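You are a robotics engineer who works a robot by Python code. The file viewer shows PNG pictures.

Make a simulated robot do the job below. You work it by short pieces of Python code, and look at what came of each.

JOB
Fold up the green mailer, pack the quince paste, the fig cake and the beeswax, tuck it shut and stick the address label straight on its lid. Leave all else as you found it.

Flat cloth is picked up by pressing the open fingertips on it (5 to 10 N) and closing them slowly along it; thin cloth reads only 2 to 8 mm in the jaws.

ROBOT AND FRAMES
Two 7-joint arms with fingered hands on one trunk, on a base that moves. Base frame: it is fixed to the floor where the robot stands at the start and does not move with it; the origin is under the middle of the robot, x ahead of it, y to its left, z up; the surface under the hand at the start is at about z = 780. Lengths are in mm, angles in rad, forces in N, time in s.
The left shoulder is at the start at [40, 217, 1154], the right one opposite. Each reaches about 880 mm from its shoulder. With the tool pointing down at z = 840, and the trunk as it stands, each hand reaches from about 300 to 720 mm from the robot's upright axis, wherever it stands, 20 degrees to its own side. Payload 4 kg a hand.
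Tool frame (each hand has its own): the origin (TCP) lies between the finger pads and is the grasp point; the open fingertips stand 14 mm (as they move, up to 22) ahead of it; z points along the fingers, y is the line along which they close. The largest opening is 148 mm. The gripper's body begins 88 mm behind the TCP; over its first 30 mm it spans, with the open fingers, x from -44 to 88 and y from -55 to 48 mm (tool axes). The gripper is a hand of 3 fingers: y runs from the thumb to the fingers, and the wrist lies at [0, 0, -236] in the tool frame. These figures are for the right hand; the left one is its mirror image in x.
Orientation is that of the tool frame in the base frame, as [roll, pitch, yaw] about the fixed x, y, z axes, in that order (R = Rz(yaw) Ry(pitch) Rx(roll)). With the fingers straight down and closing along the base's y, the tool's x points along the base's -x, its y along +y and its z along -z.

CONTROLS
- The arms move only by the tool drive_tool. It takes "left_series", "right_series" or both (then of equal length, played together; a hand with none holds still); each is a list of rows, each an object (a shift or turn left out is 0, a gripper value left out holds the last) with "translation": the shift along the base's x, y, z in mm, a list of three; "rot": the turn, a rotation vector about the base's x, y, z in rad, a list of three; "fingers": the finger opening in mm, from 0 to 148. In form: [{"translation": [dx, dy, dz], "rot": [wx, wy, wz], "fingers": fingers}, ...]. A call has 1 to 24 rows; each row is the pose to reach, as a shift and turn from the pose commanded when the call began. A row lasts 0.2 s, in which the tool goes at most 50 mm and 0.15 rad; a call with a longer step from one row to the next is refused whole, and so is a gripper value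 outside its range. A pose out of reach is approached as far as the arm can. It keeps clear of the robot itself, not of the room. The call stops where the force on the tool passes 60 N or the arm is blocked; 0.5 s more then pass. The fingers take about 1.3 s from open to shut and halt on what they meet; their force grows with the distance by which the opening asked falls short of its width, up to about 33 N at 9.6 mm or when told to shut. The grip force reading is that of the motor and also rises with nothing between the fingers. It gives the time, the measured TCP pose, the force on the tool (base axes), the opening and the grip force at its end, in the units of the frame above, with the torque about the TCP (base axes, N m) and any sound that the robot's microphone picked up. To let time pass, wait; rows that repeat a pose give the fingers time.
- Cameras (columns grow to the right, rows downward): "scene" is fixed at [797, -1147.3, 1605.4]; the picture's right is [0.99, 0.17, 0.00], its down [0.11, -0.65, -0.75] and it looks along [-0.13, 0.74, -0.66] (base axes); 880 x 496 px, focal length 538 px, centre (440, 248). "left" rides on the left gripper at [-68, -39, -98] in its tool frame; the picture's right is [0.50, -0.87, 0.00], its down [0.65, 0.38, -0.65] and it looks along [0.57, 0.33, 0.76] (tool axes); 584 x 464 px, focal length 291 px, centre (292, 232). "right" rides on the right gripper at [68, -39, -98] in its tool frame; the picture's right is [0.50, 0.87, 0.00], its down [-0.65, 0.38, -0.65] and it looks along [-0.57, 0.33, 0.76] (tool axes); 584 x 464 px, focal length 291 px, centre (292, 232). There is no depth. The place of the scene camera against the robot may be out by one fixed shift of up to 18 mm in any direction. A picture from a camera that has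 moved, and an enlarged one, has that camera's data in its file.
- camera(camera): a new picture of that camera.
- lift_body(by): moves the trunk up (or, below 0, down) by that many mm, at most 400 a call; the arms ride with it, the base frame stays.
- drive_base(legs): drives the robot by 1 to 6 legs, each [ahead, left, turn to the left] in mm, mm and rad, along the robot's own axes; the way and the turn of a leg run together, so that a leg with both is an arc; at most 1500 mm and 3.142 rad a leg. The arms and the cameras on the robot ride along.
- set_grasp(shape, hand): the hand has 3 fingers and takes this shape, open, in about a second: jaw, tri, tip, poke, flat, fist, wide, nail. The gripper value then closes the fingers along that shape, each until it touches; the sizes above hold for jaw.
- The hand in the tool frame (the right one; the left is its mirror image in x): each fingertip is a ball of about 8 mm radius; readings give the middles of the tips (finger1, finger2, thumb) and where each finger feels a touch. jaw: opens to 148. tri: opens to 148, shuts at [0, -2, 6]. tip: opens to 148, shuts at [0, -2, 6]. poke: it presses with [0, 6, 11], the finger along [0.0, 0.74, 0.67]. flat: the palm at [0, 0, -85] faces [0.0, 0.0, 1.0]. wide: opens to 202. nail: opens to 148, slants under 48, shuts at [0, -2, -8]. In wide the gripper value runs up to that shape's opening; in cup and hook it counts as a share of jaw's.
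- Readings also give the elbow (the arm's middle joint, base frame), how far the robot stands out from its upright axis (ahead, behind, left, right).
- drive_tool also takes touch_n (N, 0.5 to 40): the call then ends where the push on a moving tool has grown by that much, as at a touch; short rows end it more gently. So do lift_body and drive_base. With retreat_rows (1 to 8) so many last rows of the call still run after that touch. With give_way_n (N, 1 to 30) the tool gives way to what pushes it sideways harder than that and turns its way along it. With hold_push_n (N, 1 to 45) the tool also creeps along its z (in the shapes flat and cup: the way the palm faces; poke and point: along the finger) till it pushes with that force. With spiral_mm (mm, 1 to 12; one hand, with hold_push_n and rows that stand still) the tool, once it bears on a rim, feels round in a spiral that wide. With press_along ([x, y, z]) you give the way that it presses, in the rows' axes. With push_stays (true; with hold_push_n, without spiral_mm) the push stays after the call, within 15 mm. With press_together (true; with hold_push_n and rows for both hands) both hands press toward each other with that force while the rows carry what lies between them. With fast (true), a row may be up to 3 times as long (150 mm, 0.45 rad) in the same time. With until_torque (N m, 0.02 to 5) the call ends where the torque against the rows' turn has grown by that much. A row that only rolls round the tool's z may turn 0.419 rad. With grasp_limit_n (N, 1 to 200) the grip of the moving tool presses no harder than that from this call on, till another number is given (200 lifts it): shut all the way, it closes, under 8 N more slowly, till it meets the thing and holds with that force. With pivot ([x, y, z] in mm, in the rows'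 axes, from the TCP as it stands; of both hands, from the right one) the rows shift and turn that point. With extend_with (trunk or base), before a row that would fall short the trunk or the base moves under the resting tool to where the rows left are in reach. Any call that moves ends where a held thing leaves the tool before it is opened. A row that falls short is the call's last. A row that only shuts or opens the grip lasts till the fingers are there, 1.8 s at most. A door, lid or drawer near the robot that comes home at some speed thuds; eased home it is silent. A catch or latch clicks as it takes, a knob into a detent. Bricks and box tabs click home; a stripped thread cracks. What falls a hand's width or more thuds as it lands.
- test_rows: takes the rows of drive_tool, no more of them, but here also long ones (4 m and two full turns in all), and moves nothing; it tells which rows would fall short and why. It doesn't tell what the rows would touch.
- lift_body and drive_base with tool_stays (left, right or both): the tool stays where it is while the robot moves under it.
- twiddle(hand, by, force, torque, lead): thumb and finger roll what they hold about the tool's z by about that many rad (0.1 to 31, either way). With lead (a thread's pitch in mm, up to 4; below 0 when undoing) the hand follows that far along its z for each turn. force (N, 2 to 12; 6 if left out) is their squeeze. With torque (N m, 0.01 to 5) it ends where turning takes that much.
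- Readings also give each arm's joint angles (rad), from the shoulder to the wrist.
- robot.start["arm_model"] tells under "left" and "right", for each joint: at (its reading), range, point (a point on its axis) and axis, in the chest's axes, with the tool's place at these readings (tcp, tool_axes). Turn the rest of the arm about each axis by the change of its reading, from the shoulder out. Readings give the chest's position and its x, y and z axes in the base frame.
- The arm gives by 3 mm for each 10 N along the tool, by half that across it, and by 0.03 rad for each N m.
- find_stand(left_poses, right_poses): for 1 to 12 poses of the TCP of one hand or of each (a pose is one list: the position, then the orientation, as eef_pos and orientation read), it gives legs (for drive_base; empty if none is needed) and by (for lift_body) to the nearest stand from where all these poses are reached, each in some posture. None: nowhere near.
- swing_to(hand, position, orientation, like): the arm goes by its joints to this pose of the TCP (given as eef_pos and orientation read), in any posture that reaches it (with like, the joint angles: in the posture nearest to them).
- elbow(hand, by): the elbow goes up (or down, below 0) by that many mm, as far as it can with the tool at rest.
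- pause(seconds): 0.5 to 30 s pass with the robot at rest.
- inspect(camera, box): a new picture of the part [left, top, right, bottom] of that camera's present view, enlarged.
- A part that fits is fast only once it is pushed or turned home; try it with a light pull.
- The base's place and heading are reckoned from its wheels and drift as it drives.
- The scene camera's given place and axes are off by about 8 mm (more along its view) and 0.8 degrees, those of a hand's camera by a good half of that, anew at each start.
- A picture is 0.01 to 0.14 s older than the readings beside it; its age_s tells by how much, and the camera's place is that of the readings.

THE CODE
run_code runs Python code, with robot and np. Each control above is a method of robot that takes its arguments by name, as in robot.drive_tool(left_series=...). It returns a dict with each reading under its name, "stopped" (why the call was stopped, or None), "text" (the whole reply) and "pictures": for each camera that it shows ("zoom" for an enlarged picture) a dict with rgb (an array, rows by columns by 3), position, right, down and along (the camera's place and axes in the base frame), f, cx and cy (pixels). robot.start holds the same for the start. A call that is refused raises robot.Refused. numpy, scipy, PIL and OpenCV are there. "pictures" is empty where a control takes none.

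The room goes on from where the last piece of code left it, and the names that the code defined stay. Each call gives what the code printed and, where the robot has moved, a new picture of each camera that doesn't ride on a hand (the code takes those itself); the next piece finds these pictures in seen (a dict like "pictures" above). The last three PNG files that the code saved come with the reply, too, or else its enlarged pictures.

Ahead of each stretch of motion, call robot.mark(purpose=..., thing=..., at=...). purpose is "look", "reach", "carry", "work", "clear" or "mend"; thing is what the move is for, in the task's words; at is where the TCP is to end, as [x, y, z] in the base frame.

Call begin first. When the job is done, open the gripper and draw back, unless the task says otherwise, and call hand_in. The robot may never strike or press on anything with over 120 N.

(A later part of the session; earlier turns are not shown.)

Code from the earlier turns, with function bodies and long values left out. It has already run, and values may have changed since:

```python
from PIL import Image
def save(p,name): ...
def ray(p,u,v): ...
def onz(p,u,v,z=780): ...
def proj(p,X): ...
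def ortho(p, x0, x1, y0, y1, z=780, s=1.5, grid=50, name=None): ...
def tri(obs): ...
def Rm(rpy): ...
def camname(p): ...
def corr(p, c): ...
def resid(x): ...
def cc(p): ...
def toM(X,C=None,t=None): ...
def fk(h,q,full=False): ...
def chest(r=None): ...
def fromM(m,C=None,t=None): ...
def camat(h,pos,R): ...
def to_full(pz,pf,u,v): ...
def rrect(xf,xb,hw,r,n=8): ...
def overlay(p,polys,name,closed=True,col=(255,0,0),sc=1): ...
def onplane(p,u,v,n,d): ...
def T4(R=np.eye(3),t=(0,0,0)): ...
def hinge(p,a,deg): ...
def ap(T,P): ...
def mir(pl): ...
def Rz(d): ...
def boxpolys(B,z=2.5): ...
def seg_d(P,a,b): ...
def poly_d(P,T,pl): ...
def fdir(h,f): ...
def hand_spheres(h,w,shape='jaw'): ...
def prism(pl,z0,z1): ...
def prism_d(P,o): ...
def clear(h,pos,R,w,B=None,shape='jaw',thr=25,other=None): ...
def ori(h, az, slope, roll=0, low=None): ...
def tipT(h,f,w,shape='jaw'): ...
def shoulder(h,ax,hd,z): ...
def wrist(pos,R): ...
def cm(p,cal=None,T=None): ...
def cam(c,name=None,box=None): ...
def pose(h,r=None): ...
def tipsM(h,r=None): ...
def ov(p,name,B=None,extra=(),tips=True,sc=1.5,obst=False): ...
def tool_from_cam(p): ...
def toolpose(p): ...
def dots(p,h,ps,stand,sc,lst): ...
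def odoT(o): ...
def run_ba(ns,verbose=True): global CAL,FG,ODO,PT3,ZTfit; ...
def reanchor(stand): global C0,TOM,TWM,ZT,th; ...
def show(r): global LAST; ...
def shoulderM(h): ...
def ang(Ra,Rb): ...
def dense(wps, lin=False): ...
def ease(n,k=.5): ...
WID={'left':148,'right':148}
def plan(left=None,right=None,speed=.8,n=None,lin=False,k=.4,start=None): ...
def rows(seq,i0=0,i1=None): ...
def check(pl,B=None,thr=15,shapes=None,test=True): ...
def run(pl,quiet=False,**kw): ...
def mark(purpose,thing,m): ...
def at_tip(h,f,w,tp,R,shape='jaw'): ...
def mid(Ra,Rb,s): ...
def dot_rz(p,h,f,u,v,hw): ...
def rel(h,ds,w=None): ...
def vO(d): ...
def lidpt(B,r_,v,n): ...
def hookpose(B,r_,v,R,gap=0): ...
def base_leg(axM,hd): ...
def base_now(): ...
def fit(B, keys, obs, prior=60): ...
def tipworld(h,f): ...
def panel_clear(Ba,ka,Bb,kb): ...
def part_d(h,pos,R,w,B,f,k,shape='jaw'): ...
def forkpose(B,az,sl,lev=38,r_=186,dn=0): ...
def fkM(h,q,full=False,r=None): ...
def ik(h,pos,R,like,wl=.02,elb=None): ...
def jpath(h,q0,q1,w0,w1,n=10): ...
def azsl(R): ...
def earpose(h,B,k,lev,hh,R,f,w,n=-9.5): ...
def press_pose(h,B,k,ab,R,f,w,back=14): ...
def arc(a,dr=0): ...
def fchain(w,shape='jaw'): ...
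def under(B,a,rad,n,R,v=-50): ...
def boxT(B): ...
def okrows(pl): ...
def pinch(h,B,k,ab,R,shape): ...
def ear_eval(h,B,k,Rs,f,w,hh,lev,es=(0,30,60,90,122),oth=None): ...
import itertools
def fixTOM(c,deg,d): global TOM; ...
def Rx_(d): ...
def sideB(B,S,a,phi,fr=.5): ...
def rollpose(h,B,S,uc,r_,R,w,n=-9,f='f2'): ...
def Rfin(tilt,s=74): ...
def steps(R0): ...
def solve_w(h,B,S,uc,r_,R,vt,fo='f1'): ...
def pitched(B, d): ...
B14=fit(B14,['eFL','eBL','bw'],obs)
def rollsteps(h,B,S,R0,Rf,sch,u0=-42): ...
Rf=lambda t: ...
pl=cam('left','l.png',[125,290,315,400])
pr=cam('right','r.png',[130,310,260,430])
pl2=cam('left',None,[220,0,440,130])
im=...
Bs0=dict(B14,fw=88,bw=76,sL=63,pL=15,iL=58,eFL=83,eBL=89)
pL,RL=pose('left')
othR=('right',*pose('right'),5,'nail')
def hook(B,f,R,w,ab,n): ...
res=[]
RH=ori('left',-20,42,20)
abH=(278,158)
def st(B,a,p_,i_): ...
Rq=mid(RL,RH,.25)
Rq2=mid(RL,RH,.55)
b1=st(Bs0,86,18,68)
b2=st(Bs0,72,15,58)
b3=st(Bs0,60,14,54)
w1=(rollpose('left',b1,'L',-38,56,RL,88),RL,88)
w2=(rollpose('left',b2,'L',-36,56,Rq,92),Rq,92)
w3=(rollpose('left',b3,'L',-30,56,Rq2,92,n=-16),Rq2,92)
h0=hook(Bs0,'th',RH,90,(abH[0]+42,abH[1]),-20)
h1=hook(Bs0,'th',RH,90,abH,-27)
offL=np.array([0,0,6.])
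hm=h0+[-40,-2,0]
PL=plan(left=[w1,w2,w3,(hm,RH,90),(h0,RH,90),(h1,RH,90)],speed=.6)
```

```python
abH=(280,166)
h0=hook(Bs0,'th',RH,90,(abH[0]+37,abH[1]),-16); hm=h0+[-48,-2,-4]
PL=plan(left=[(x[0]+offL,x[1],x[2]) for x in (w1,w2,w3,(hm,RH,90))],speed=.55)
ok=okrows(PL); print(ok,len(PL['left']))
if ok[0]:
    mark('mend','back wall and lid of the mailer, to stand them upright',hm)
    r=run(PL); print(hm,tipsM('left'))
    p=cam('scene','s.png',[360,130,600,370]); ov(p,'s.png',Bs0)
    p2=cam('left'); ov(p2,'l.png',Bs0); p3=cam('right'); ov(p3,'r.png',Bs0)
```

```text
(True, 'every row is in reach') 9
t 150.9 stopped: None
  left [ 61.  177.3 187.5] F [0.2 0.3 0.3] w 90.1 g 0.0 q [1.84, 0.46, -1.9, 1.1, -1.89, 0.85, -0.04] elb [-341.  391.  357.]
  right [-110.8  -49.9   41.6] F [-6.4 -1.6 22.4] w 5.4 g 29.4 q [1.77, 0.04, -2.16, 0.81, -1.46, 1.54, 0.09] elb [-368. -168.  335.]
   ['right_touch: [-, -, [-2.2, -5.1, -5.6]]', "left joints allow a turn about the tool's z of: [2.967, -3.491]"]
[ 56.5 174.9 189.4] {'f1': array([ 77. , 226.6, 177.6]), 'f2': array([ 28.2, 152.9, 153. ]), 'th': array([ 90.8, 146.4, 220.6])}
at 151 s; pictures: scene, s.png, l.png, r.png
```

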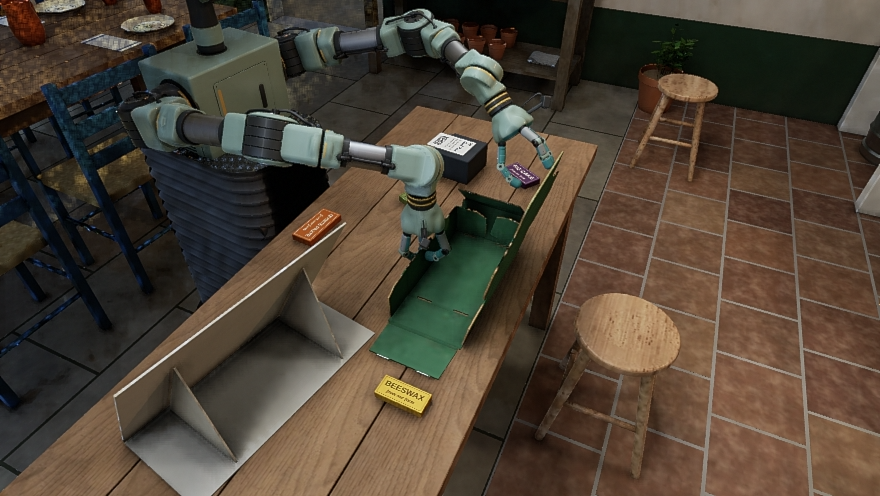

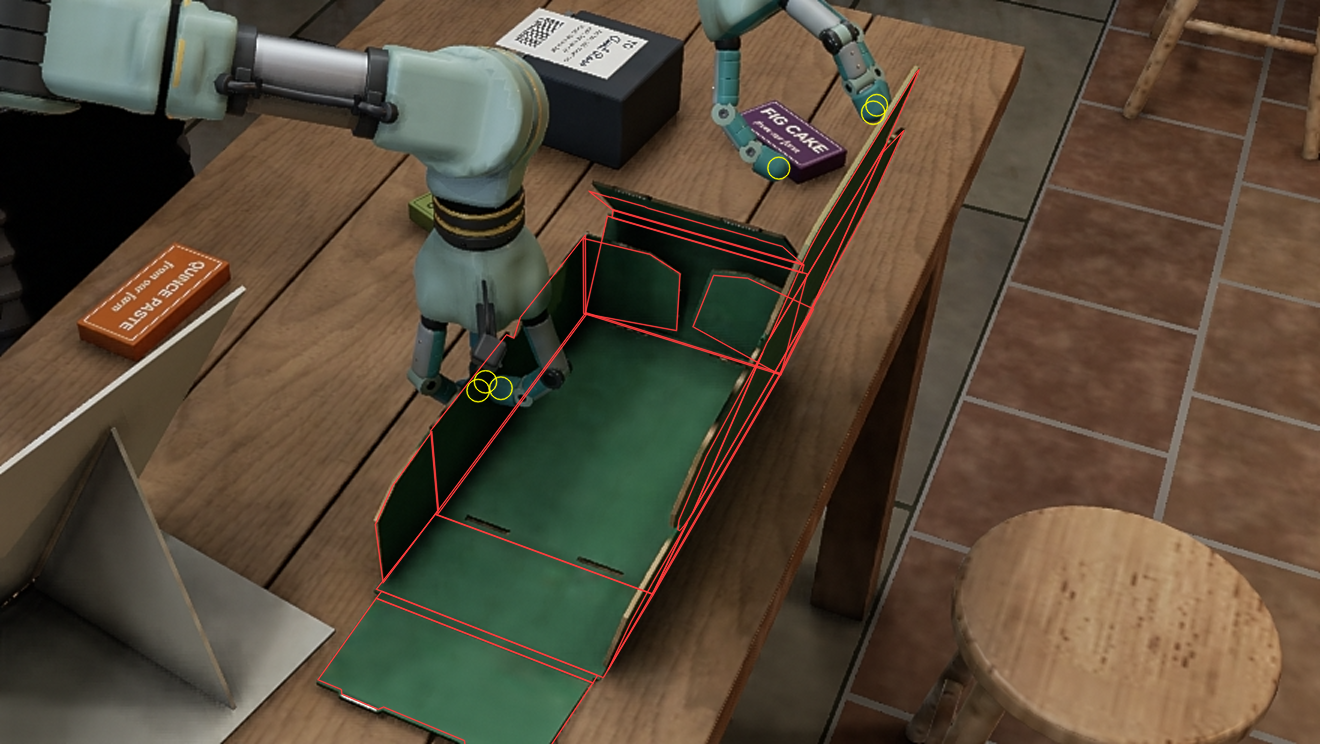

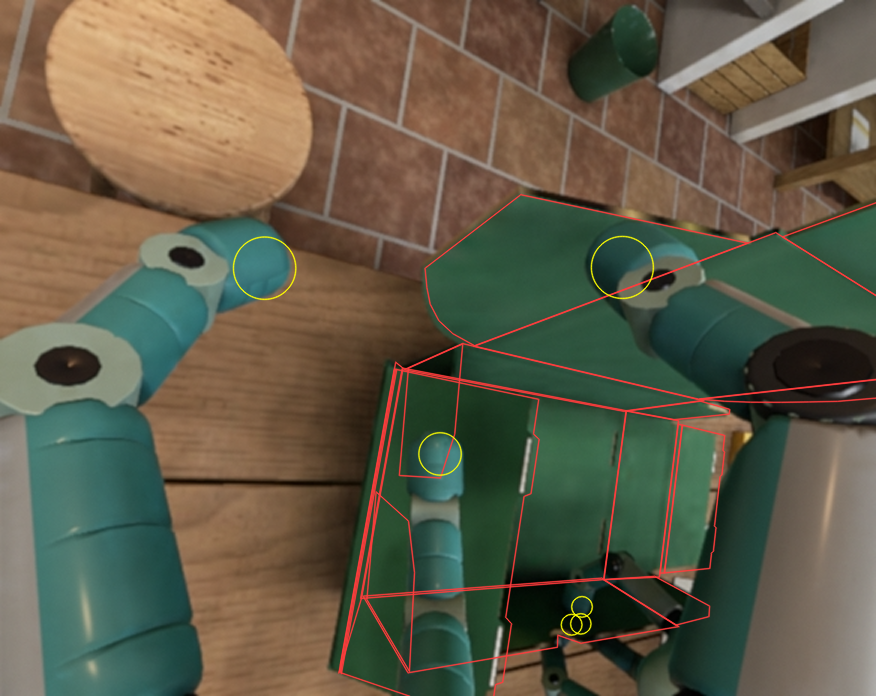

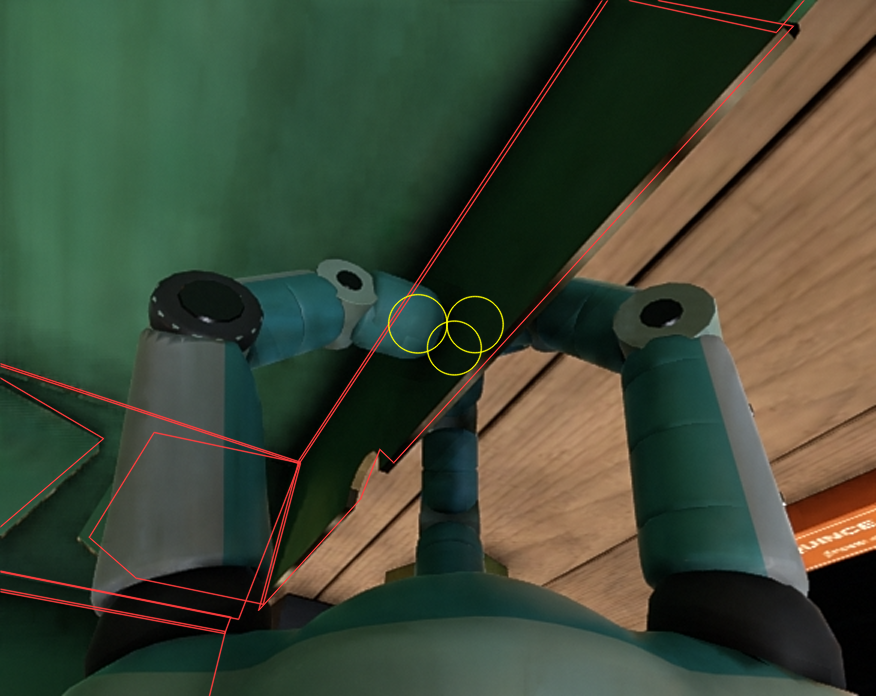

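```python
Bs0=fit(Bs0,['sL','pL','iL'],[(p,1.5,'iL',(-75,288,0),(593,182)),(p2,1.5,'iL',(75,288,0),(531,399)),(p2,1.5,'sL',(-82,204.5,0),(331,668)),(p2,1.5,'sL',(82,204.5,0),(387,361)),(p,1.5,'sL',(-82,204.5),(603,224))])
def hookc(bw,r_=282,extra=0):
    Bb=dict(Bs0,bw=bw)
    for n in np.arange(-45,0,.5):
        if part_d('left',hook(Bb,'th',RH,90,(r_,166),n),RH,90,Bb,'th','wL')[0]<=0: break
    return hook(Bb,'th',RH,90,(r_,166),n-extra),n
h1,n1=hookc(76,extra=1); print(h0,h1,n1)
wp=[(h0+[3,0,0],RH,90),(h1,RH,90)]+[(hookc(b)[0],RH,90) for b in (80,85,90)]
PL=plan(left=wp,n=9); check(PL,None,thr=12)
print([clear('left',hookc(b)[0],RH,90,dict(Bs0,bw=b),'jaw',20,othR)[:3] for b in (76,83,90)])
if okrows(PL)[0]:
    mark('mend','back wall and lid of the mailer, to stand them upright',wp[-1][0])
    r=run(PL); print(tipsM('left'))
    Bc=dict(Bs0,bw=90)
    p=cam('scene','s.png',[360,130,600,370]); ov(p,'s.png',Bc)
    p2=cam('left'); ov(p2,'l.png',Bc)
```

```text
{'sL': 61.8, 'pL': 4.7, 'iL': 66.5} res [-0.1 -0.   0.2 -1.1 -0.3  2.1  0.5 -0.3  3.2 -5.8]
[104.5 176.9 193.4] [106.7 176.5 157. ] -25.0
rows 9
left reach max 633 []
every row is in reach
[[(0, 'th', 'wL'), (10, 'f2tip', 'wL')], [(0, 'th', 'wL')], [(0, 'th', 'wL')]]
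t 153.4 stopped: None
  left [ 47.1 179.1 169.5] F [ 0.6 -0.6  0.5] w 90.1 g 0.0 q [1.83, 0.49, -1.92, 1.19, -1.95, 0.83, 0.07] elb [-343.  405.  354.]
  right [-111.1  -49.9   41.5] F [-4.7 -1.  23. ] w 5.7 g 29.9 q [1.77, 0.04, -2.16, 0.81, -1.46, 1.54, 0.1] elb [-368. -168.  335.]
   ['left_touch: [-, -, [6.0, -51.8, -13.6]]', 'right_touch: [-, -, [-1.7, -5.1, -5.7]]', "left joints allow a turn about the tool's z of: [3.142, -3.491]"]
{'f1': array([ 63.2, 228.3, 159.1]), 'f2': array([ 14.2, 154.3, 135.3]), 'th': array([ 77. , 148.6, 202.9])}
at 153 s; pictures: scene, s.png, l.png
```

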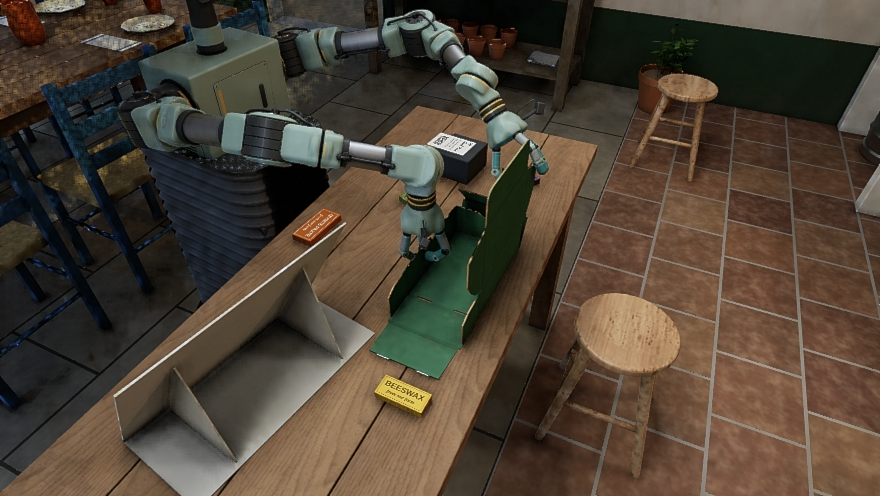

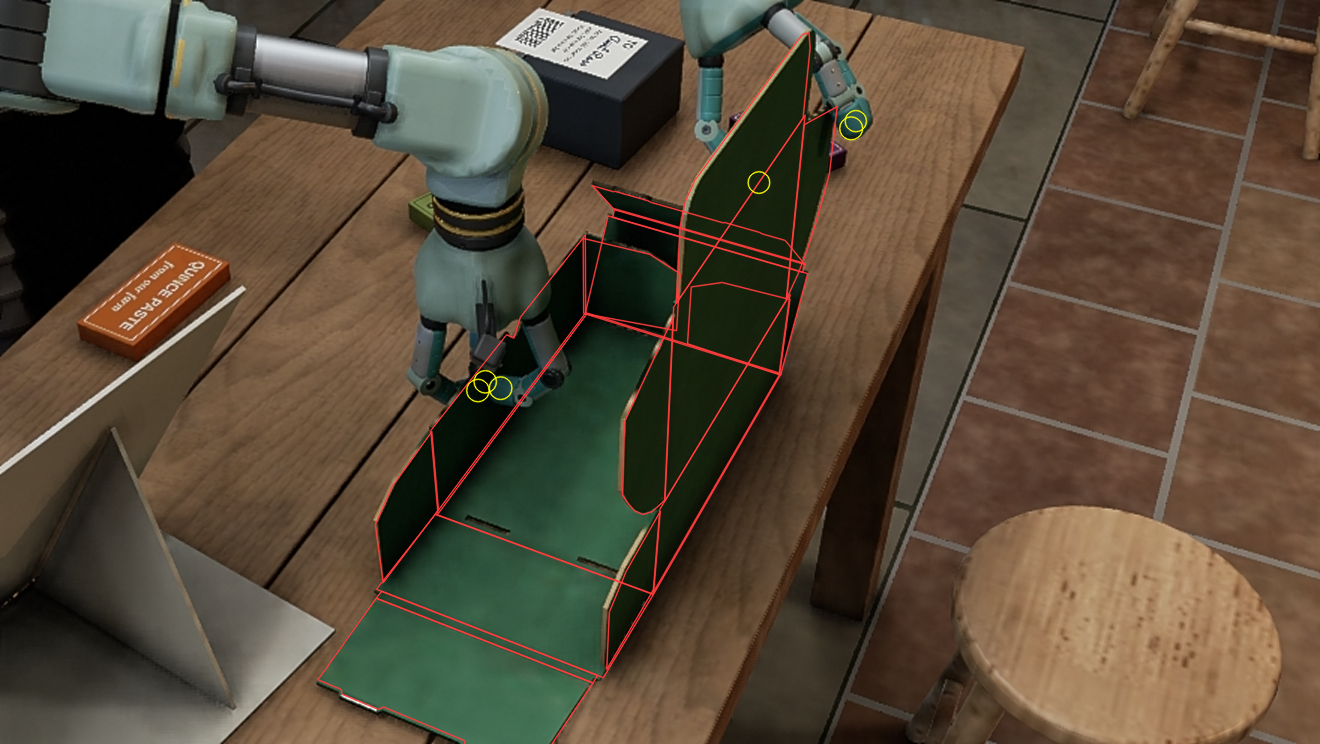

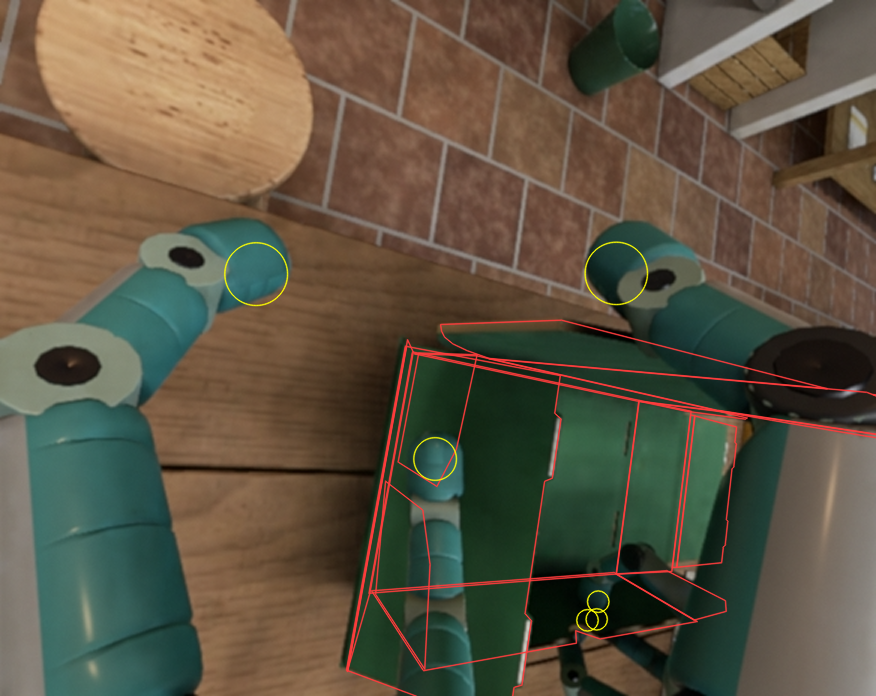

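```python
Bs1=dict(Bs0,bw=82)
Rback=mid(Rf(22),RH,.3)
hb=hookc(80.5)[0]; hu=hook(Bs1,'th',RH,90,(318,168),-22)
app=rollpose('left',Bs1,'L',-40,54,Rback,92,n=-15)
PLa=plan(left=[(hookc(85)[0],RH,90),(hb,RH,90)],n=4,k=.5)
PLb=plan(left=[(hu,RH,90),(hu+[-50,-4,2],mid(RH,Rback,.15),91),(app+[6,6,22],mid(RH,Rback,.85),92),(app,Rback,92)],start={'left':PLa['left'][-1]},n=8)
PL={'left':PLa['left']+PLb['left'][1:]}
check(PL,Bs1,thr=10)
for i,(p_,R,w) in enumerate(PL['left']): print(i,p_,round(w),clear('left',p_,R,w,Bs1,'jaw',12,othR)[:3])
```

```text
rows 12
left reach max 613 [((-8, 2), ('th', 'wL')), ((-6, 1), ('thtip', 'wL')), ((6, 12), ('f2tip', 'iL'))]
every row is in reach
0 [ 47.1 179.1 169.5] 90 [(2, 'thtip', 'wL')]
1 [ 55.1 178.6 168.6] 90 [(-6, 'thtip', 'wL')]
2 [ 66.8 178.  167. ] 90 [(-8, 'th', 'wL')]
3 [ 78.4 177.5 164.8] 90 [(-2, 'th', 'wL')]
4 [ 86.3 177.3 163. ] 90 [(3, 'th', 'wL')]
5 [ 86.7 178.8 187.5] 90 []
6 [ 85.5 179.1 200.3] 90 []
7 [ 55.5 177.  201.7] 91 []
8 [ 27.7 173.9 201. ] 91 []
9 [  8.8 170.5 192.8] 91 []
10 [ -5.4 166.4 179.8] 92 []
11 [-14.2 162.  165.7] 92 []
12 [-18.6 157.1 147.2] 92 [(6, 'f2tip', 'iL')]
at 153 s; pictures: scene
```

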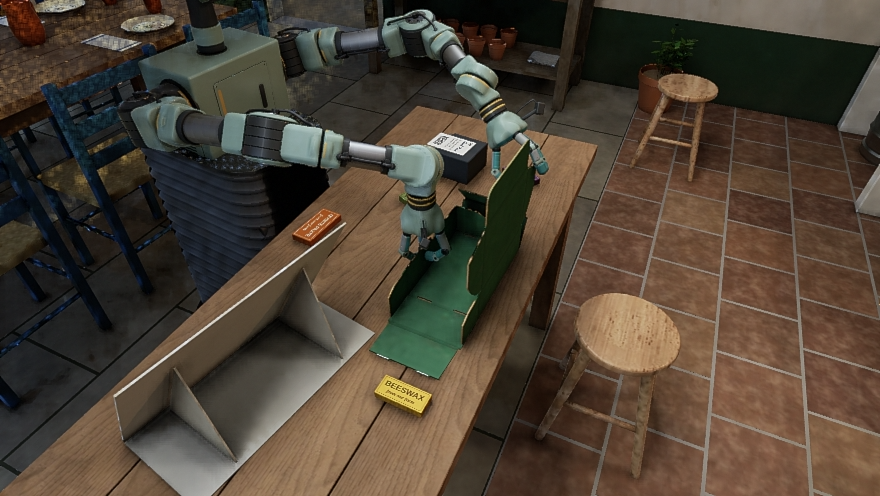

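```python
mark('reach','left inner panel of the mailer',app)
r=run(PL); print(tipsM('left'))
p=cam('scene','s.png',[360,130,600,370]); ov(p,'s.png',Bs1)
p2=cam('left'); ov(p2,'l.png',Bs1); p3=cam('right'); ov(p3,'r.png',Bs1)
```

```text
t 156.3 stopped: None
  left [-17.  156.6 147.4] F [ 0.1 -0.2  1. ] w 91.5 g 0.0 q [1.83, 0.5, -1.86, 1.21, -1.69, 1.09, -0.03] elb [-343.  408.  357.]
  right [-111.1  -49.9   41.4] F [-5.9 -1.7 21.7] w 5.7 g 29.9 q [1.77, 0.04, -2.16, 0.82, -1.46, 1.54, 0.1] elb [-368. -168.  335.]
   ['right_touch: [-, -, [-2.5, -4.9, -6.1]]', "left joints allow a turn about the tool's z of: [2.967, -3.142]"]
{'f1': array([ -9.5, 205.2, 124.7]), 'f2': array([-57.9, 126.7, 130.1]), 'th': array([ 24.5, 131.5, 171.7])}
at 156 s; pictures: scene, s.png, l.png, r.png
```

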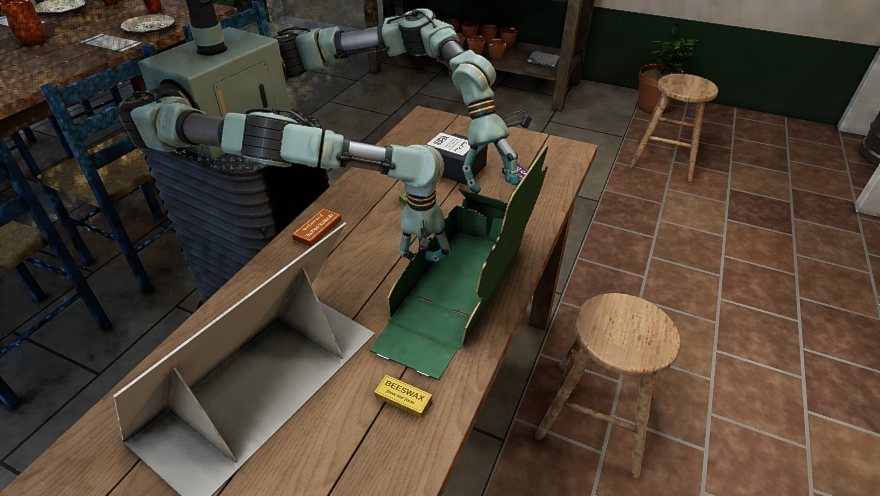

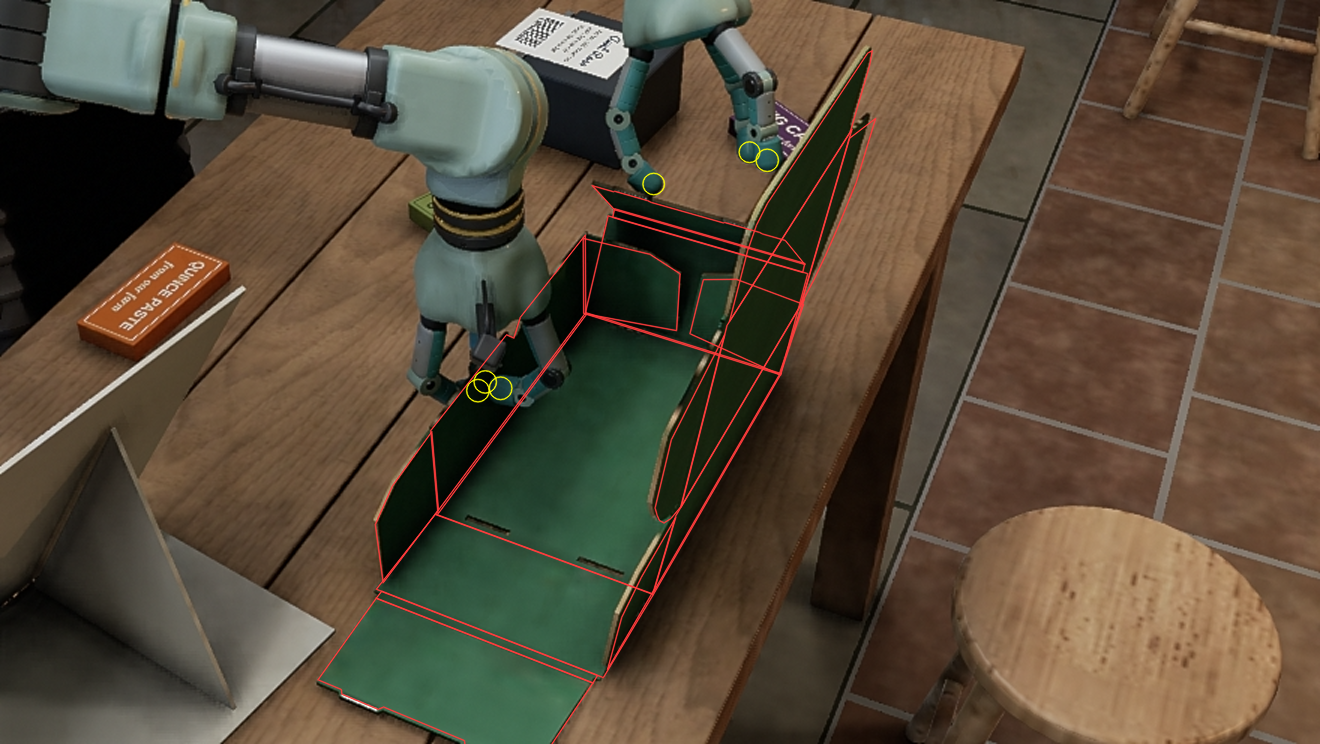

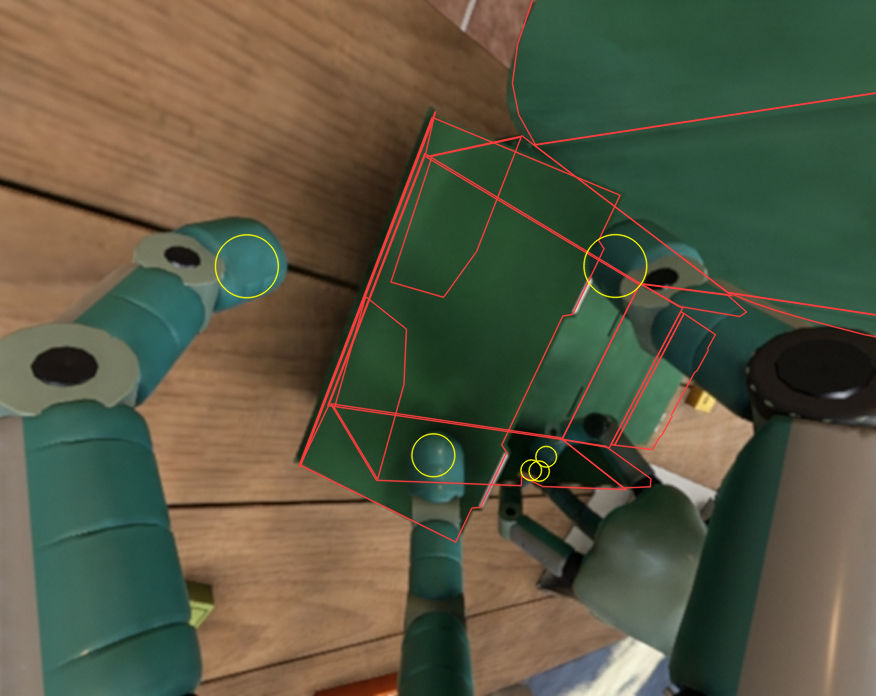

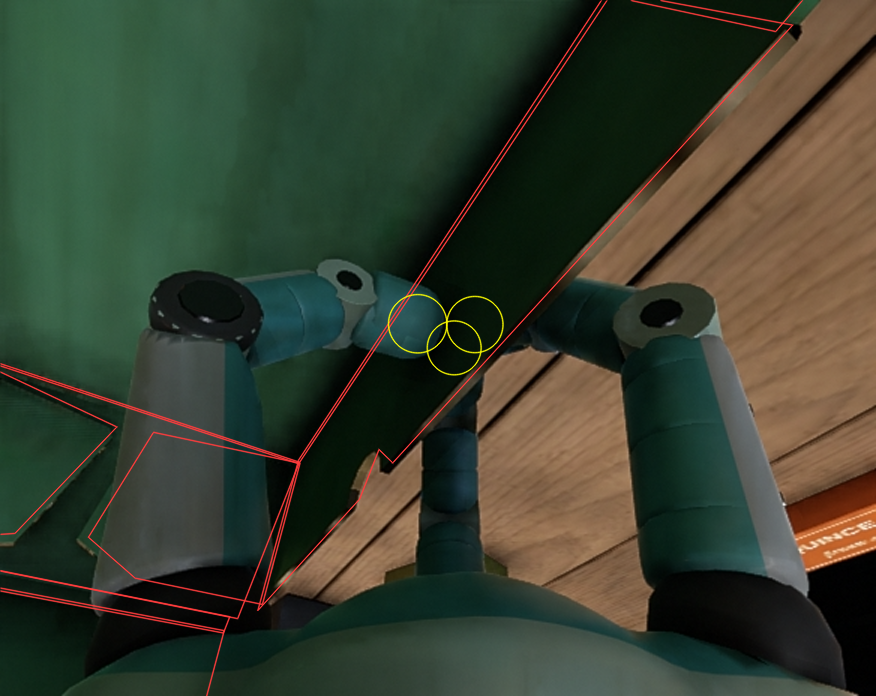

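```python
B15=dict(Bs1,bw=82.5,fw=89)
def rs(B,a,p_,i_,uc,r_,R,w=None,vt=None,h='left',S='L',n=-9):
    Bs=dict(B,**{'s'+S:a,'p'+S:p_,'i'+S:i_})
    if vt: w=solve_w(h,Bs,S,uc,r_,R,vt)
    return (rollpose(h,Bs,S,uc,r_,R,w,n=n),R,w,Bs)
S2=[rs(B15,64,5,67,-40,55,mid(Rback,Rf(22),.15),92),rs(B15,77,6,69,-41,56,mid(Rback,Rf(22),.6),92),rs(B15,90,10,76,-42,56,Rf(22),vt=142),rs(B15,90,18,86,-41,56,Rf(19),vt=138),rs(B15,90,34,88,-38,56,Rf(15),vt=136)]
for s_ in S2: print(s_[0],s_[2],[c for c in clear('left',*s_[:3],s_[3],'jaw',12,othR) if c[1]!='f2tip'][:3])
PL=plan(left=[s_[:3] for s_ in S2],n=9,k=.4)
if okrows(PL)[0]:
    mark('work','left inner panel of the mailer',S2[-1][0])
    r=run(PL); print(tipsM('left'))
    Bc=S2[-1][3]
    pz=cam('scene','s.png',[430,180,540,280]); ov(pz,'s.png',Bc)
    p2=cam('left'); ov(p2,'l.png',Bc); p3=cam('right'); ov(p3,'r.png',Bc)
```

```text
[-18.6 147.  142.6] 92 []
[-19.8 116.7 135.2] 92 []
[-25.   84.1 112.4] 83.0 [(8, 'f1tip', 'pL'), (9, 'f1tip', 'iL'), (9, 'f1tip', 'sL')]
[-25.   80.3  95.8] 81.0 [(4, 'f1tip', 'sL'), (5, 'f1tip', 'eFL'), (6, 'f1tip', 'pL')]
[-24.4  79.9  79.1] 75.0 [(-2, 'f1tip', 'eFL'), (2, 'f1tip', 'sL'), (9, 'f1tip', 'eBL')]
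t 158.6 stopped: None
  left [-24.6  80.6  81.8] F [-0.4 -0.4  2.3] w 70.6 g 0.1 q [1.74, 0.24, -1.9, 0.95, -1.66, 1.2, -0.04] elb [-321.  312.  329.]
  right [-110.9  -49.9   41.3] F [-4.1  0.7 22.7] w 5.7 g 30.1 q [1.77, 0.04, -2.16, 0.81, -1.46, 1.54, 0.1] elb [-368. -168.  335.]
   ['left_touch: [-, [33.0, 23.5, 14.1], -]', 'right_touch: [-, -, [-3.1, -5.1, -6.4]]', "left joints allow a turn about the tool's z of: [2.967, -2.967]"]
{'f1': array([-21. , 122.5,  64.8]), 'f2': array([-57.9,  56.3,  70.8]), 'th': array([12.6, 60. , 93.1])}
at 159 s; pictures: scene, s.png, l.png, r.png
```

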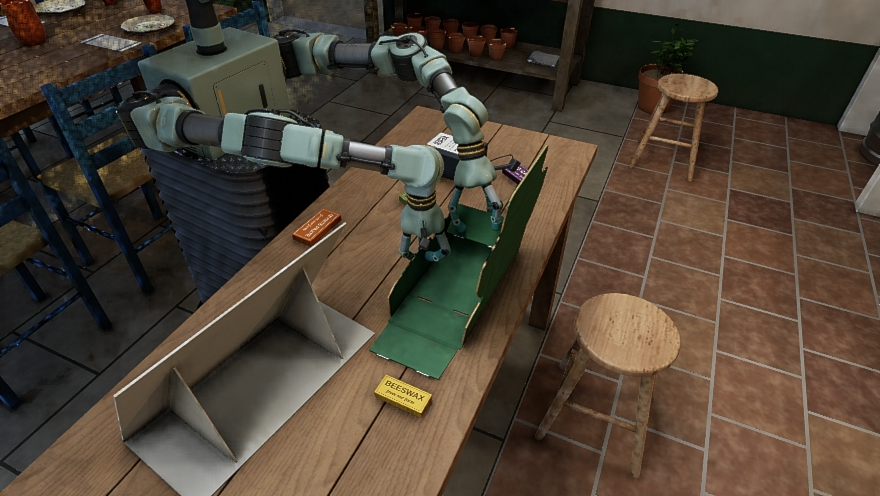

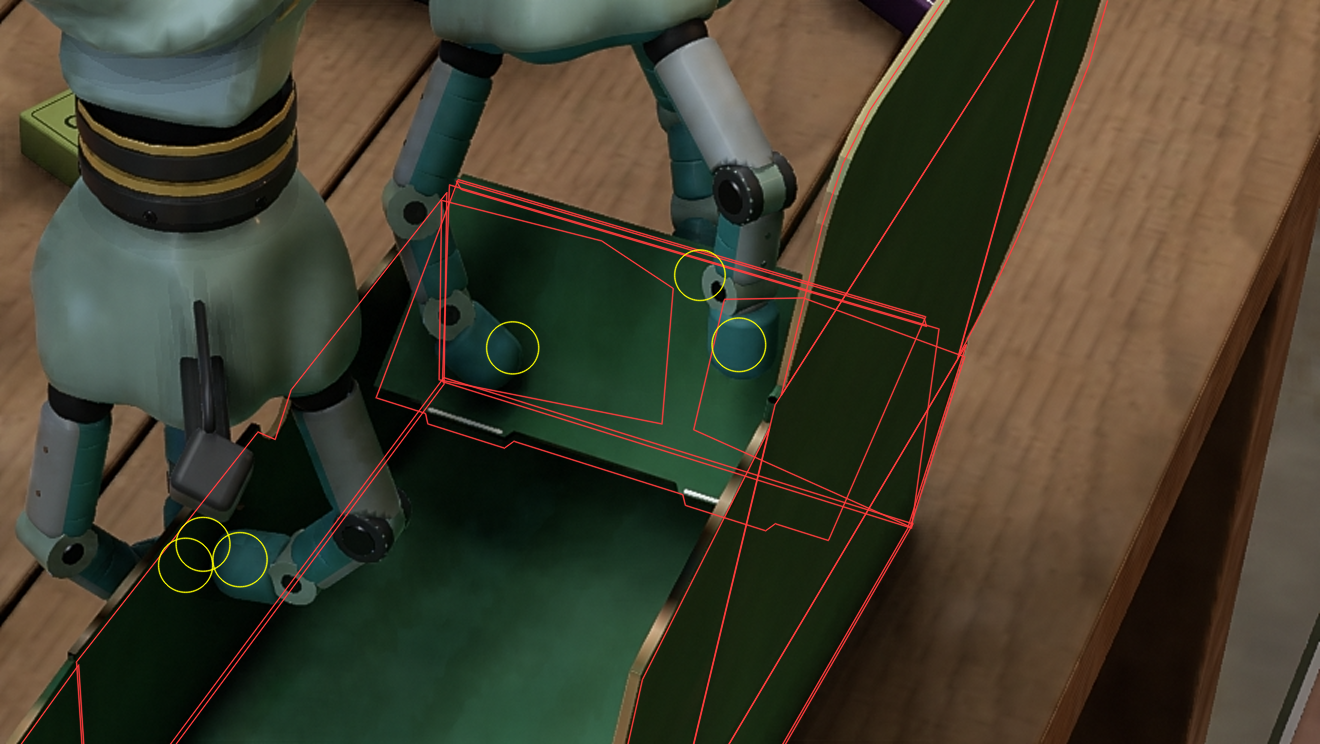

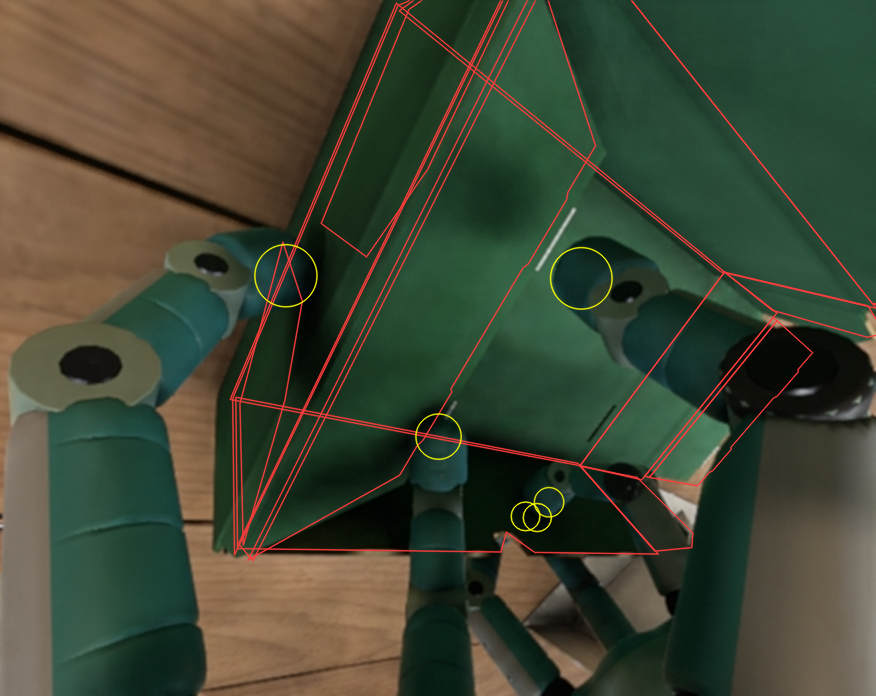

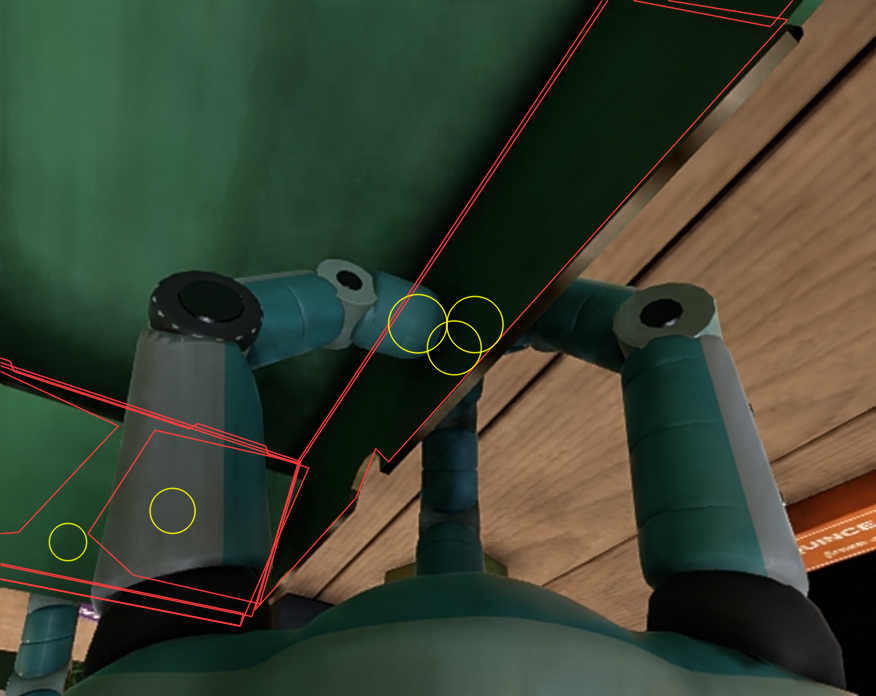

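```python
S3=[rs(B15,90,50,88,-34,56,Rf(11),vt=135),rs(B15,90,66,88,-28,57,Rf(6),vt=134.5),rs(B15,90,80,89,-23,58,Rf(2),vt=134),rs(B15,90,89,90,-19,59,Rf(0),vt=134)]
for s_ in S3: print(s_[0],s_[2],[c for c in clear('left',*s_[:3],s_[3],'jaw',12,othR) if c[1]!='f2tip' and c[2][0]!='e'][:4])
PL=plan(left=[s_[:3] for s_ in S3],n=9,k=.4)
if okrows(PL)[0]:
    mark('work','left inner panel of the mailer',S3[-1][0])
    r=run(PL,grasp_limit_n=22); print(tipsM('left'))
    Bc=S3[-1][3]
    pz=cam('scene','s.png',[430,180,540,280]); ov(pz,'s.png',Bc)
    p2=cam('left'); ov(p2,'l.png',Bc); p3=cam('right'); ov(p3,'r.png',Bc)
```

```text
[-24.4  82.6  64.9] 65.0 [(1, 'f1tip', 'sL'), (12, 'thtip', 'iL')]
[-24.   87.5  51.5] 51.0 [(0, 'f1tip', 'sL'), (7, 'thtip', 'iL'), (11, 'f2', 'fw')]
[-25.3  95.   40.7] 35.0 [(0, 'f1tip', 'sL'), (2, 'thtip', 'iL'), (11, 'f2', 'fw')]
[-26.5 101.1  34.3] 22.0 [(0, 'f1tip', 'sL'), (0, 'thtip', 'iL'), (8, 'f1tip', 'iL'), (8, 'thtip', 'sL')]
t 161.2 stopped: None
  left [-27.1  98.1  32.1] F [-0.4 -4.2 -0.2] w 34.8 g 21.7 q [1.71, 0.13, -2.05, 0.89, -1.76, 1.26, -0.03] elb [-316.  275.  317.]
  right [-111.1  -49.9   41.3] F [-5.  -0.2 22. ] w 5.7 g 30.0 q [1.77, 0.04, -2.16, 0.81, -1.46, 1.54, 0.1] elb [-368. -168.  335.]
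   ['left_touch: [-, [11.1, 12.0, 5.8], [-4.8, -14.4, 6.1]]', 'right_touch: [-, -, [-2.9, -4.9, -5.9]]', "left joints allow a turn about the tool's z of: [2.967, -3.142]"]
{'f1': array([-24.3, 135.3,  26.7]), 'f2': array([-40.7,  87.7,  24. ]), 'th': array([-12.1,  89. ,  32.8])}
at 162 s; pictures: scene, s.png, l.png, r.png
```

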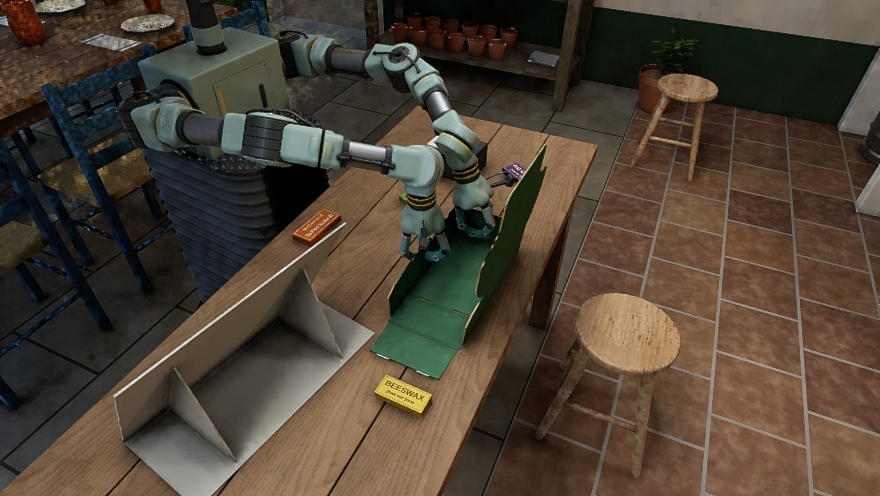

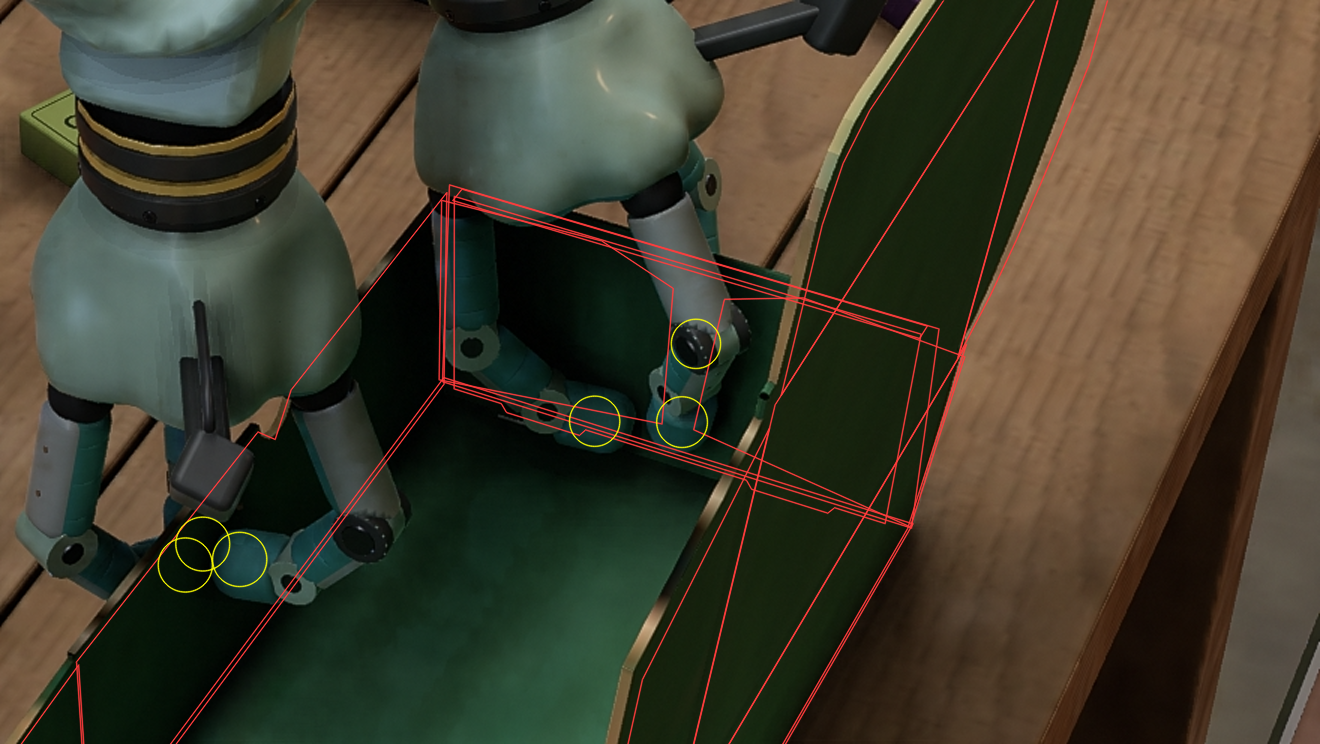

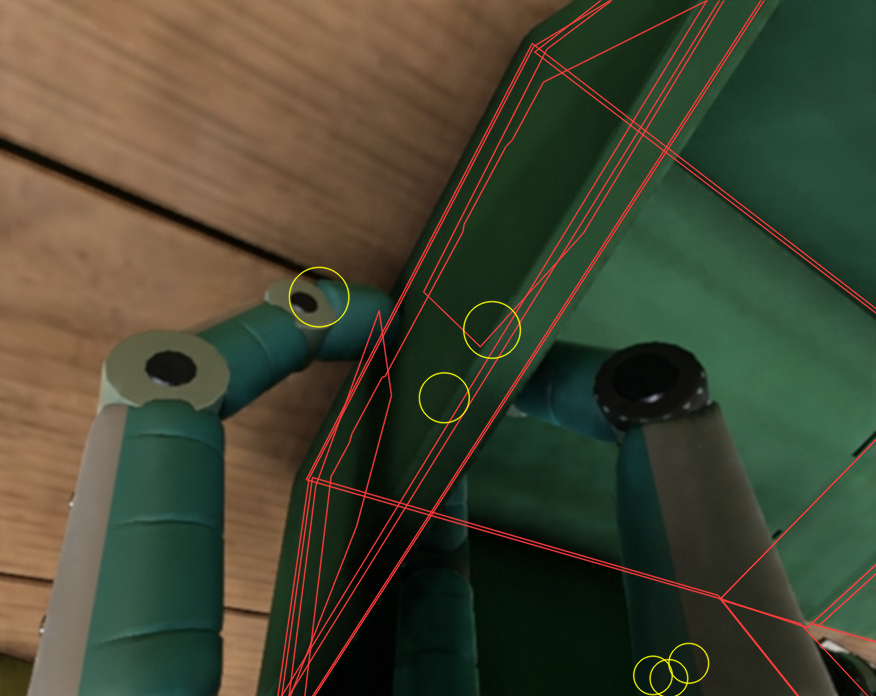

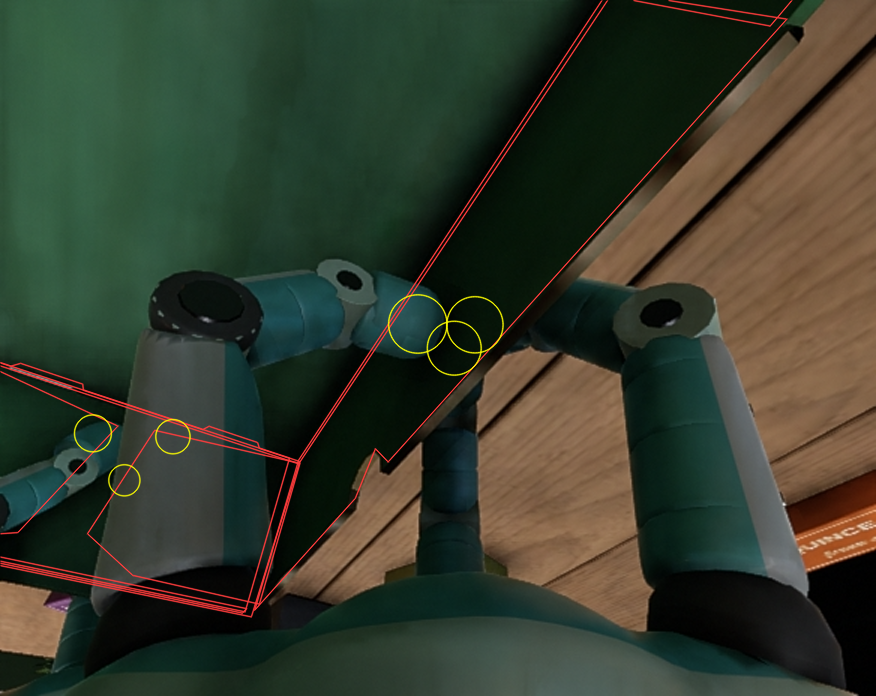

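```python
mark('work','left inner panel of the mailer, tabs into the slots',pose('left')[0])
r=robot.drive_tool(left_series=rel('left',[[0,0,0]],6),grasp_limit_n=30); WID['left']=6; show(r); print(tipsM('left'))
pz=cam('scene','s.png',[440,200,520,270])
im=pz['rgb'].astype(float); Image.fromarray(np.clip(255*(im/255)**.55,0,255).astype(np.uint8)).resize((1320,744)).save('s.png')
p2=cam('left'); ov(p2,'l.png',Bc); p3=cam('right',None,[0,200,220,400])
im=p3['rgb'].astype(float); Image.fromarray(np.clip(255*(im/255)**.55,0,255).astype(np.uint8)).resize((1000,int(1000*im.shape[0]/im.shape[1]))).save('r.png')
```

```text
t 162.4 stopped: None
  left [-26.2  99.5  32.8] F [-0.2  1.7  0.8] w 15.6 g 28.6 q [1.71, 0.13, -2.05, 0.89, -1.76, 1.26, -0.03] elb [-316.  273.  317.]
  right [-111.1  -49.9   41.3] F [-4.3 -0.9 21.8] w 5.7 g 30.1 q [1.77, 0.04, -2.16, 0.82, -1.46, 1.54, 0.1] elb [-368. -168.  335.]
   ['left_mean force: [-0.44, 0.45, 0.83]', 'left_touch: [[-12.2, 8.2, 2.2], -, -]', 'right_mean force: [-4.51, 0.32, 22.0]', 'right_touch: [-, -, [-2.6, -5.2, -6.3]]', "left joints allow a turn about the tool's z of: [2.967, -3.142]"]
{'f1': array([-25.5, 118.9,  30.8]), 'f2': array([-31.1,  98.7,  28.7]), 'th': array([-21.2,  96.4,  31.8])}
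at 163 s; pictures: scene, s.png, l.png, r.png
```

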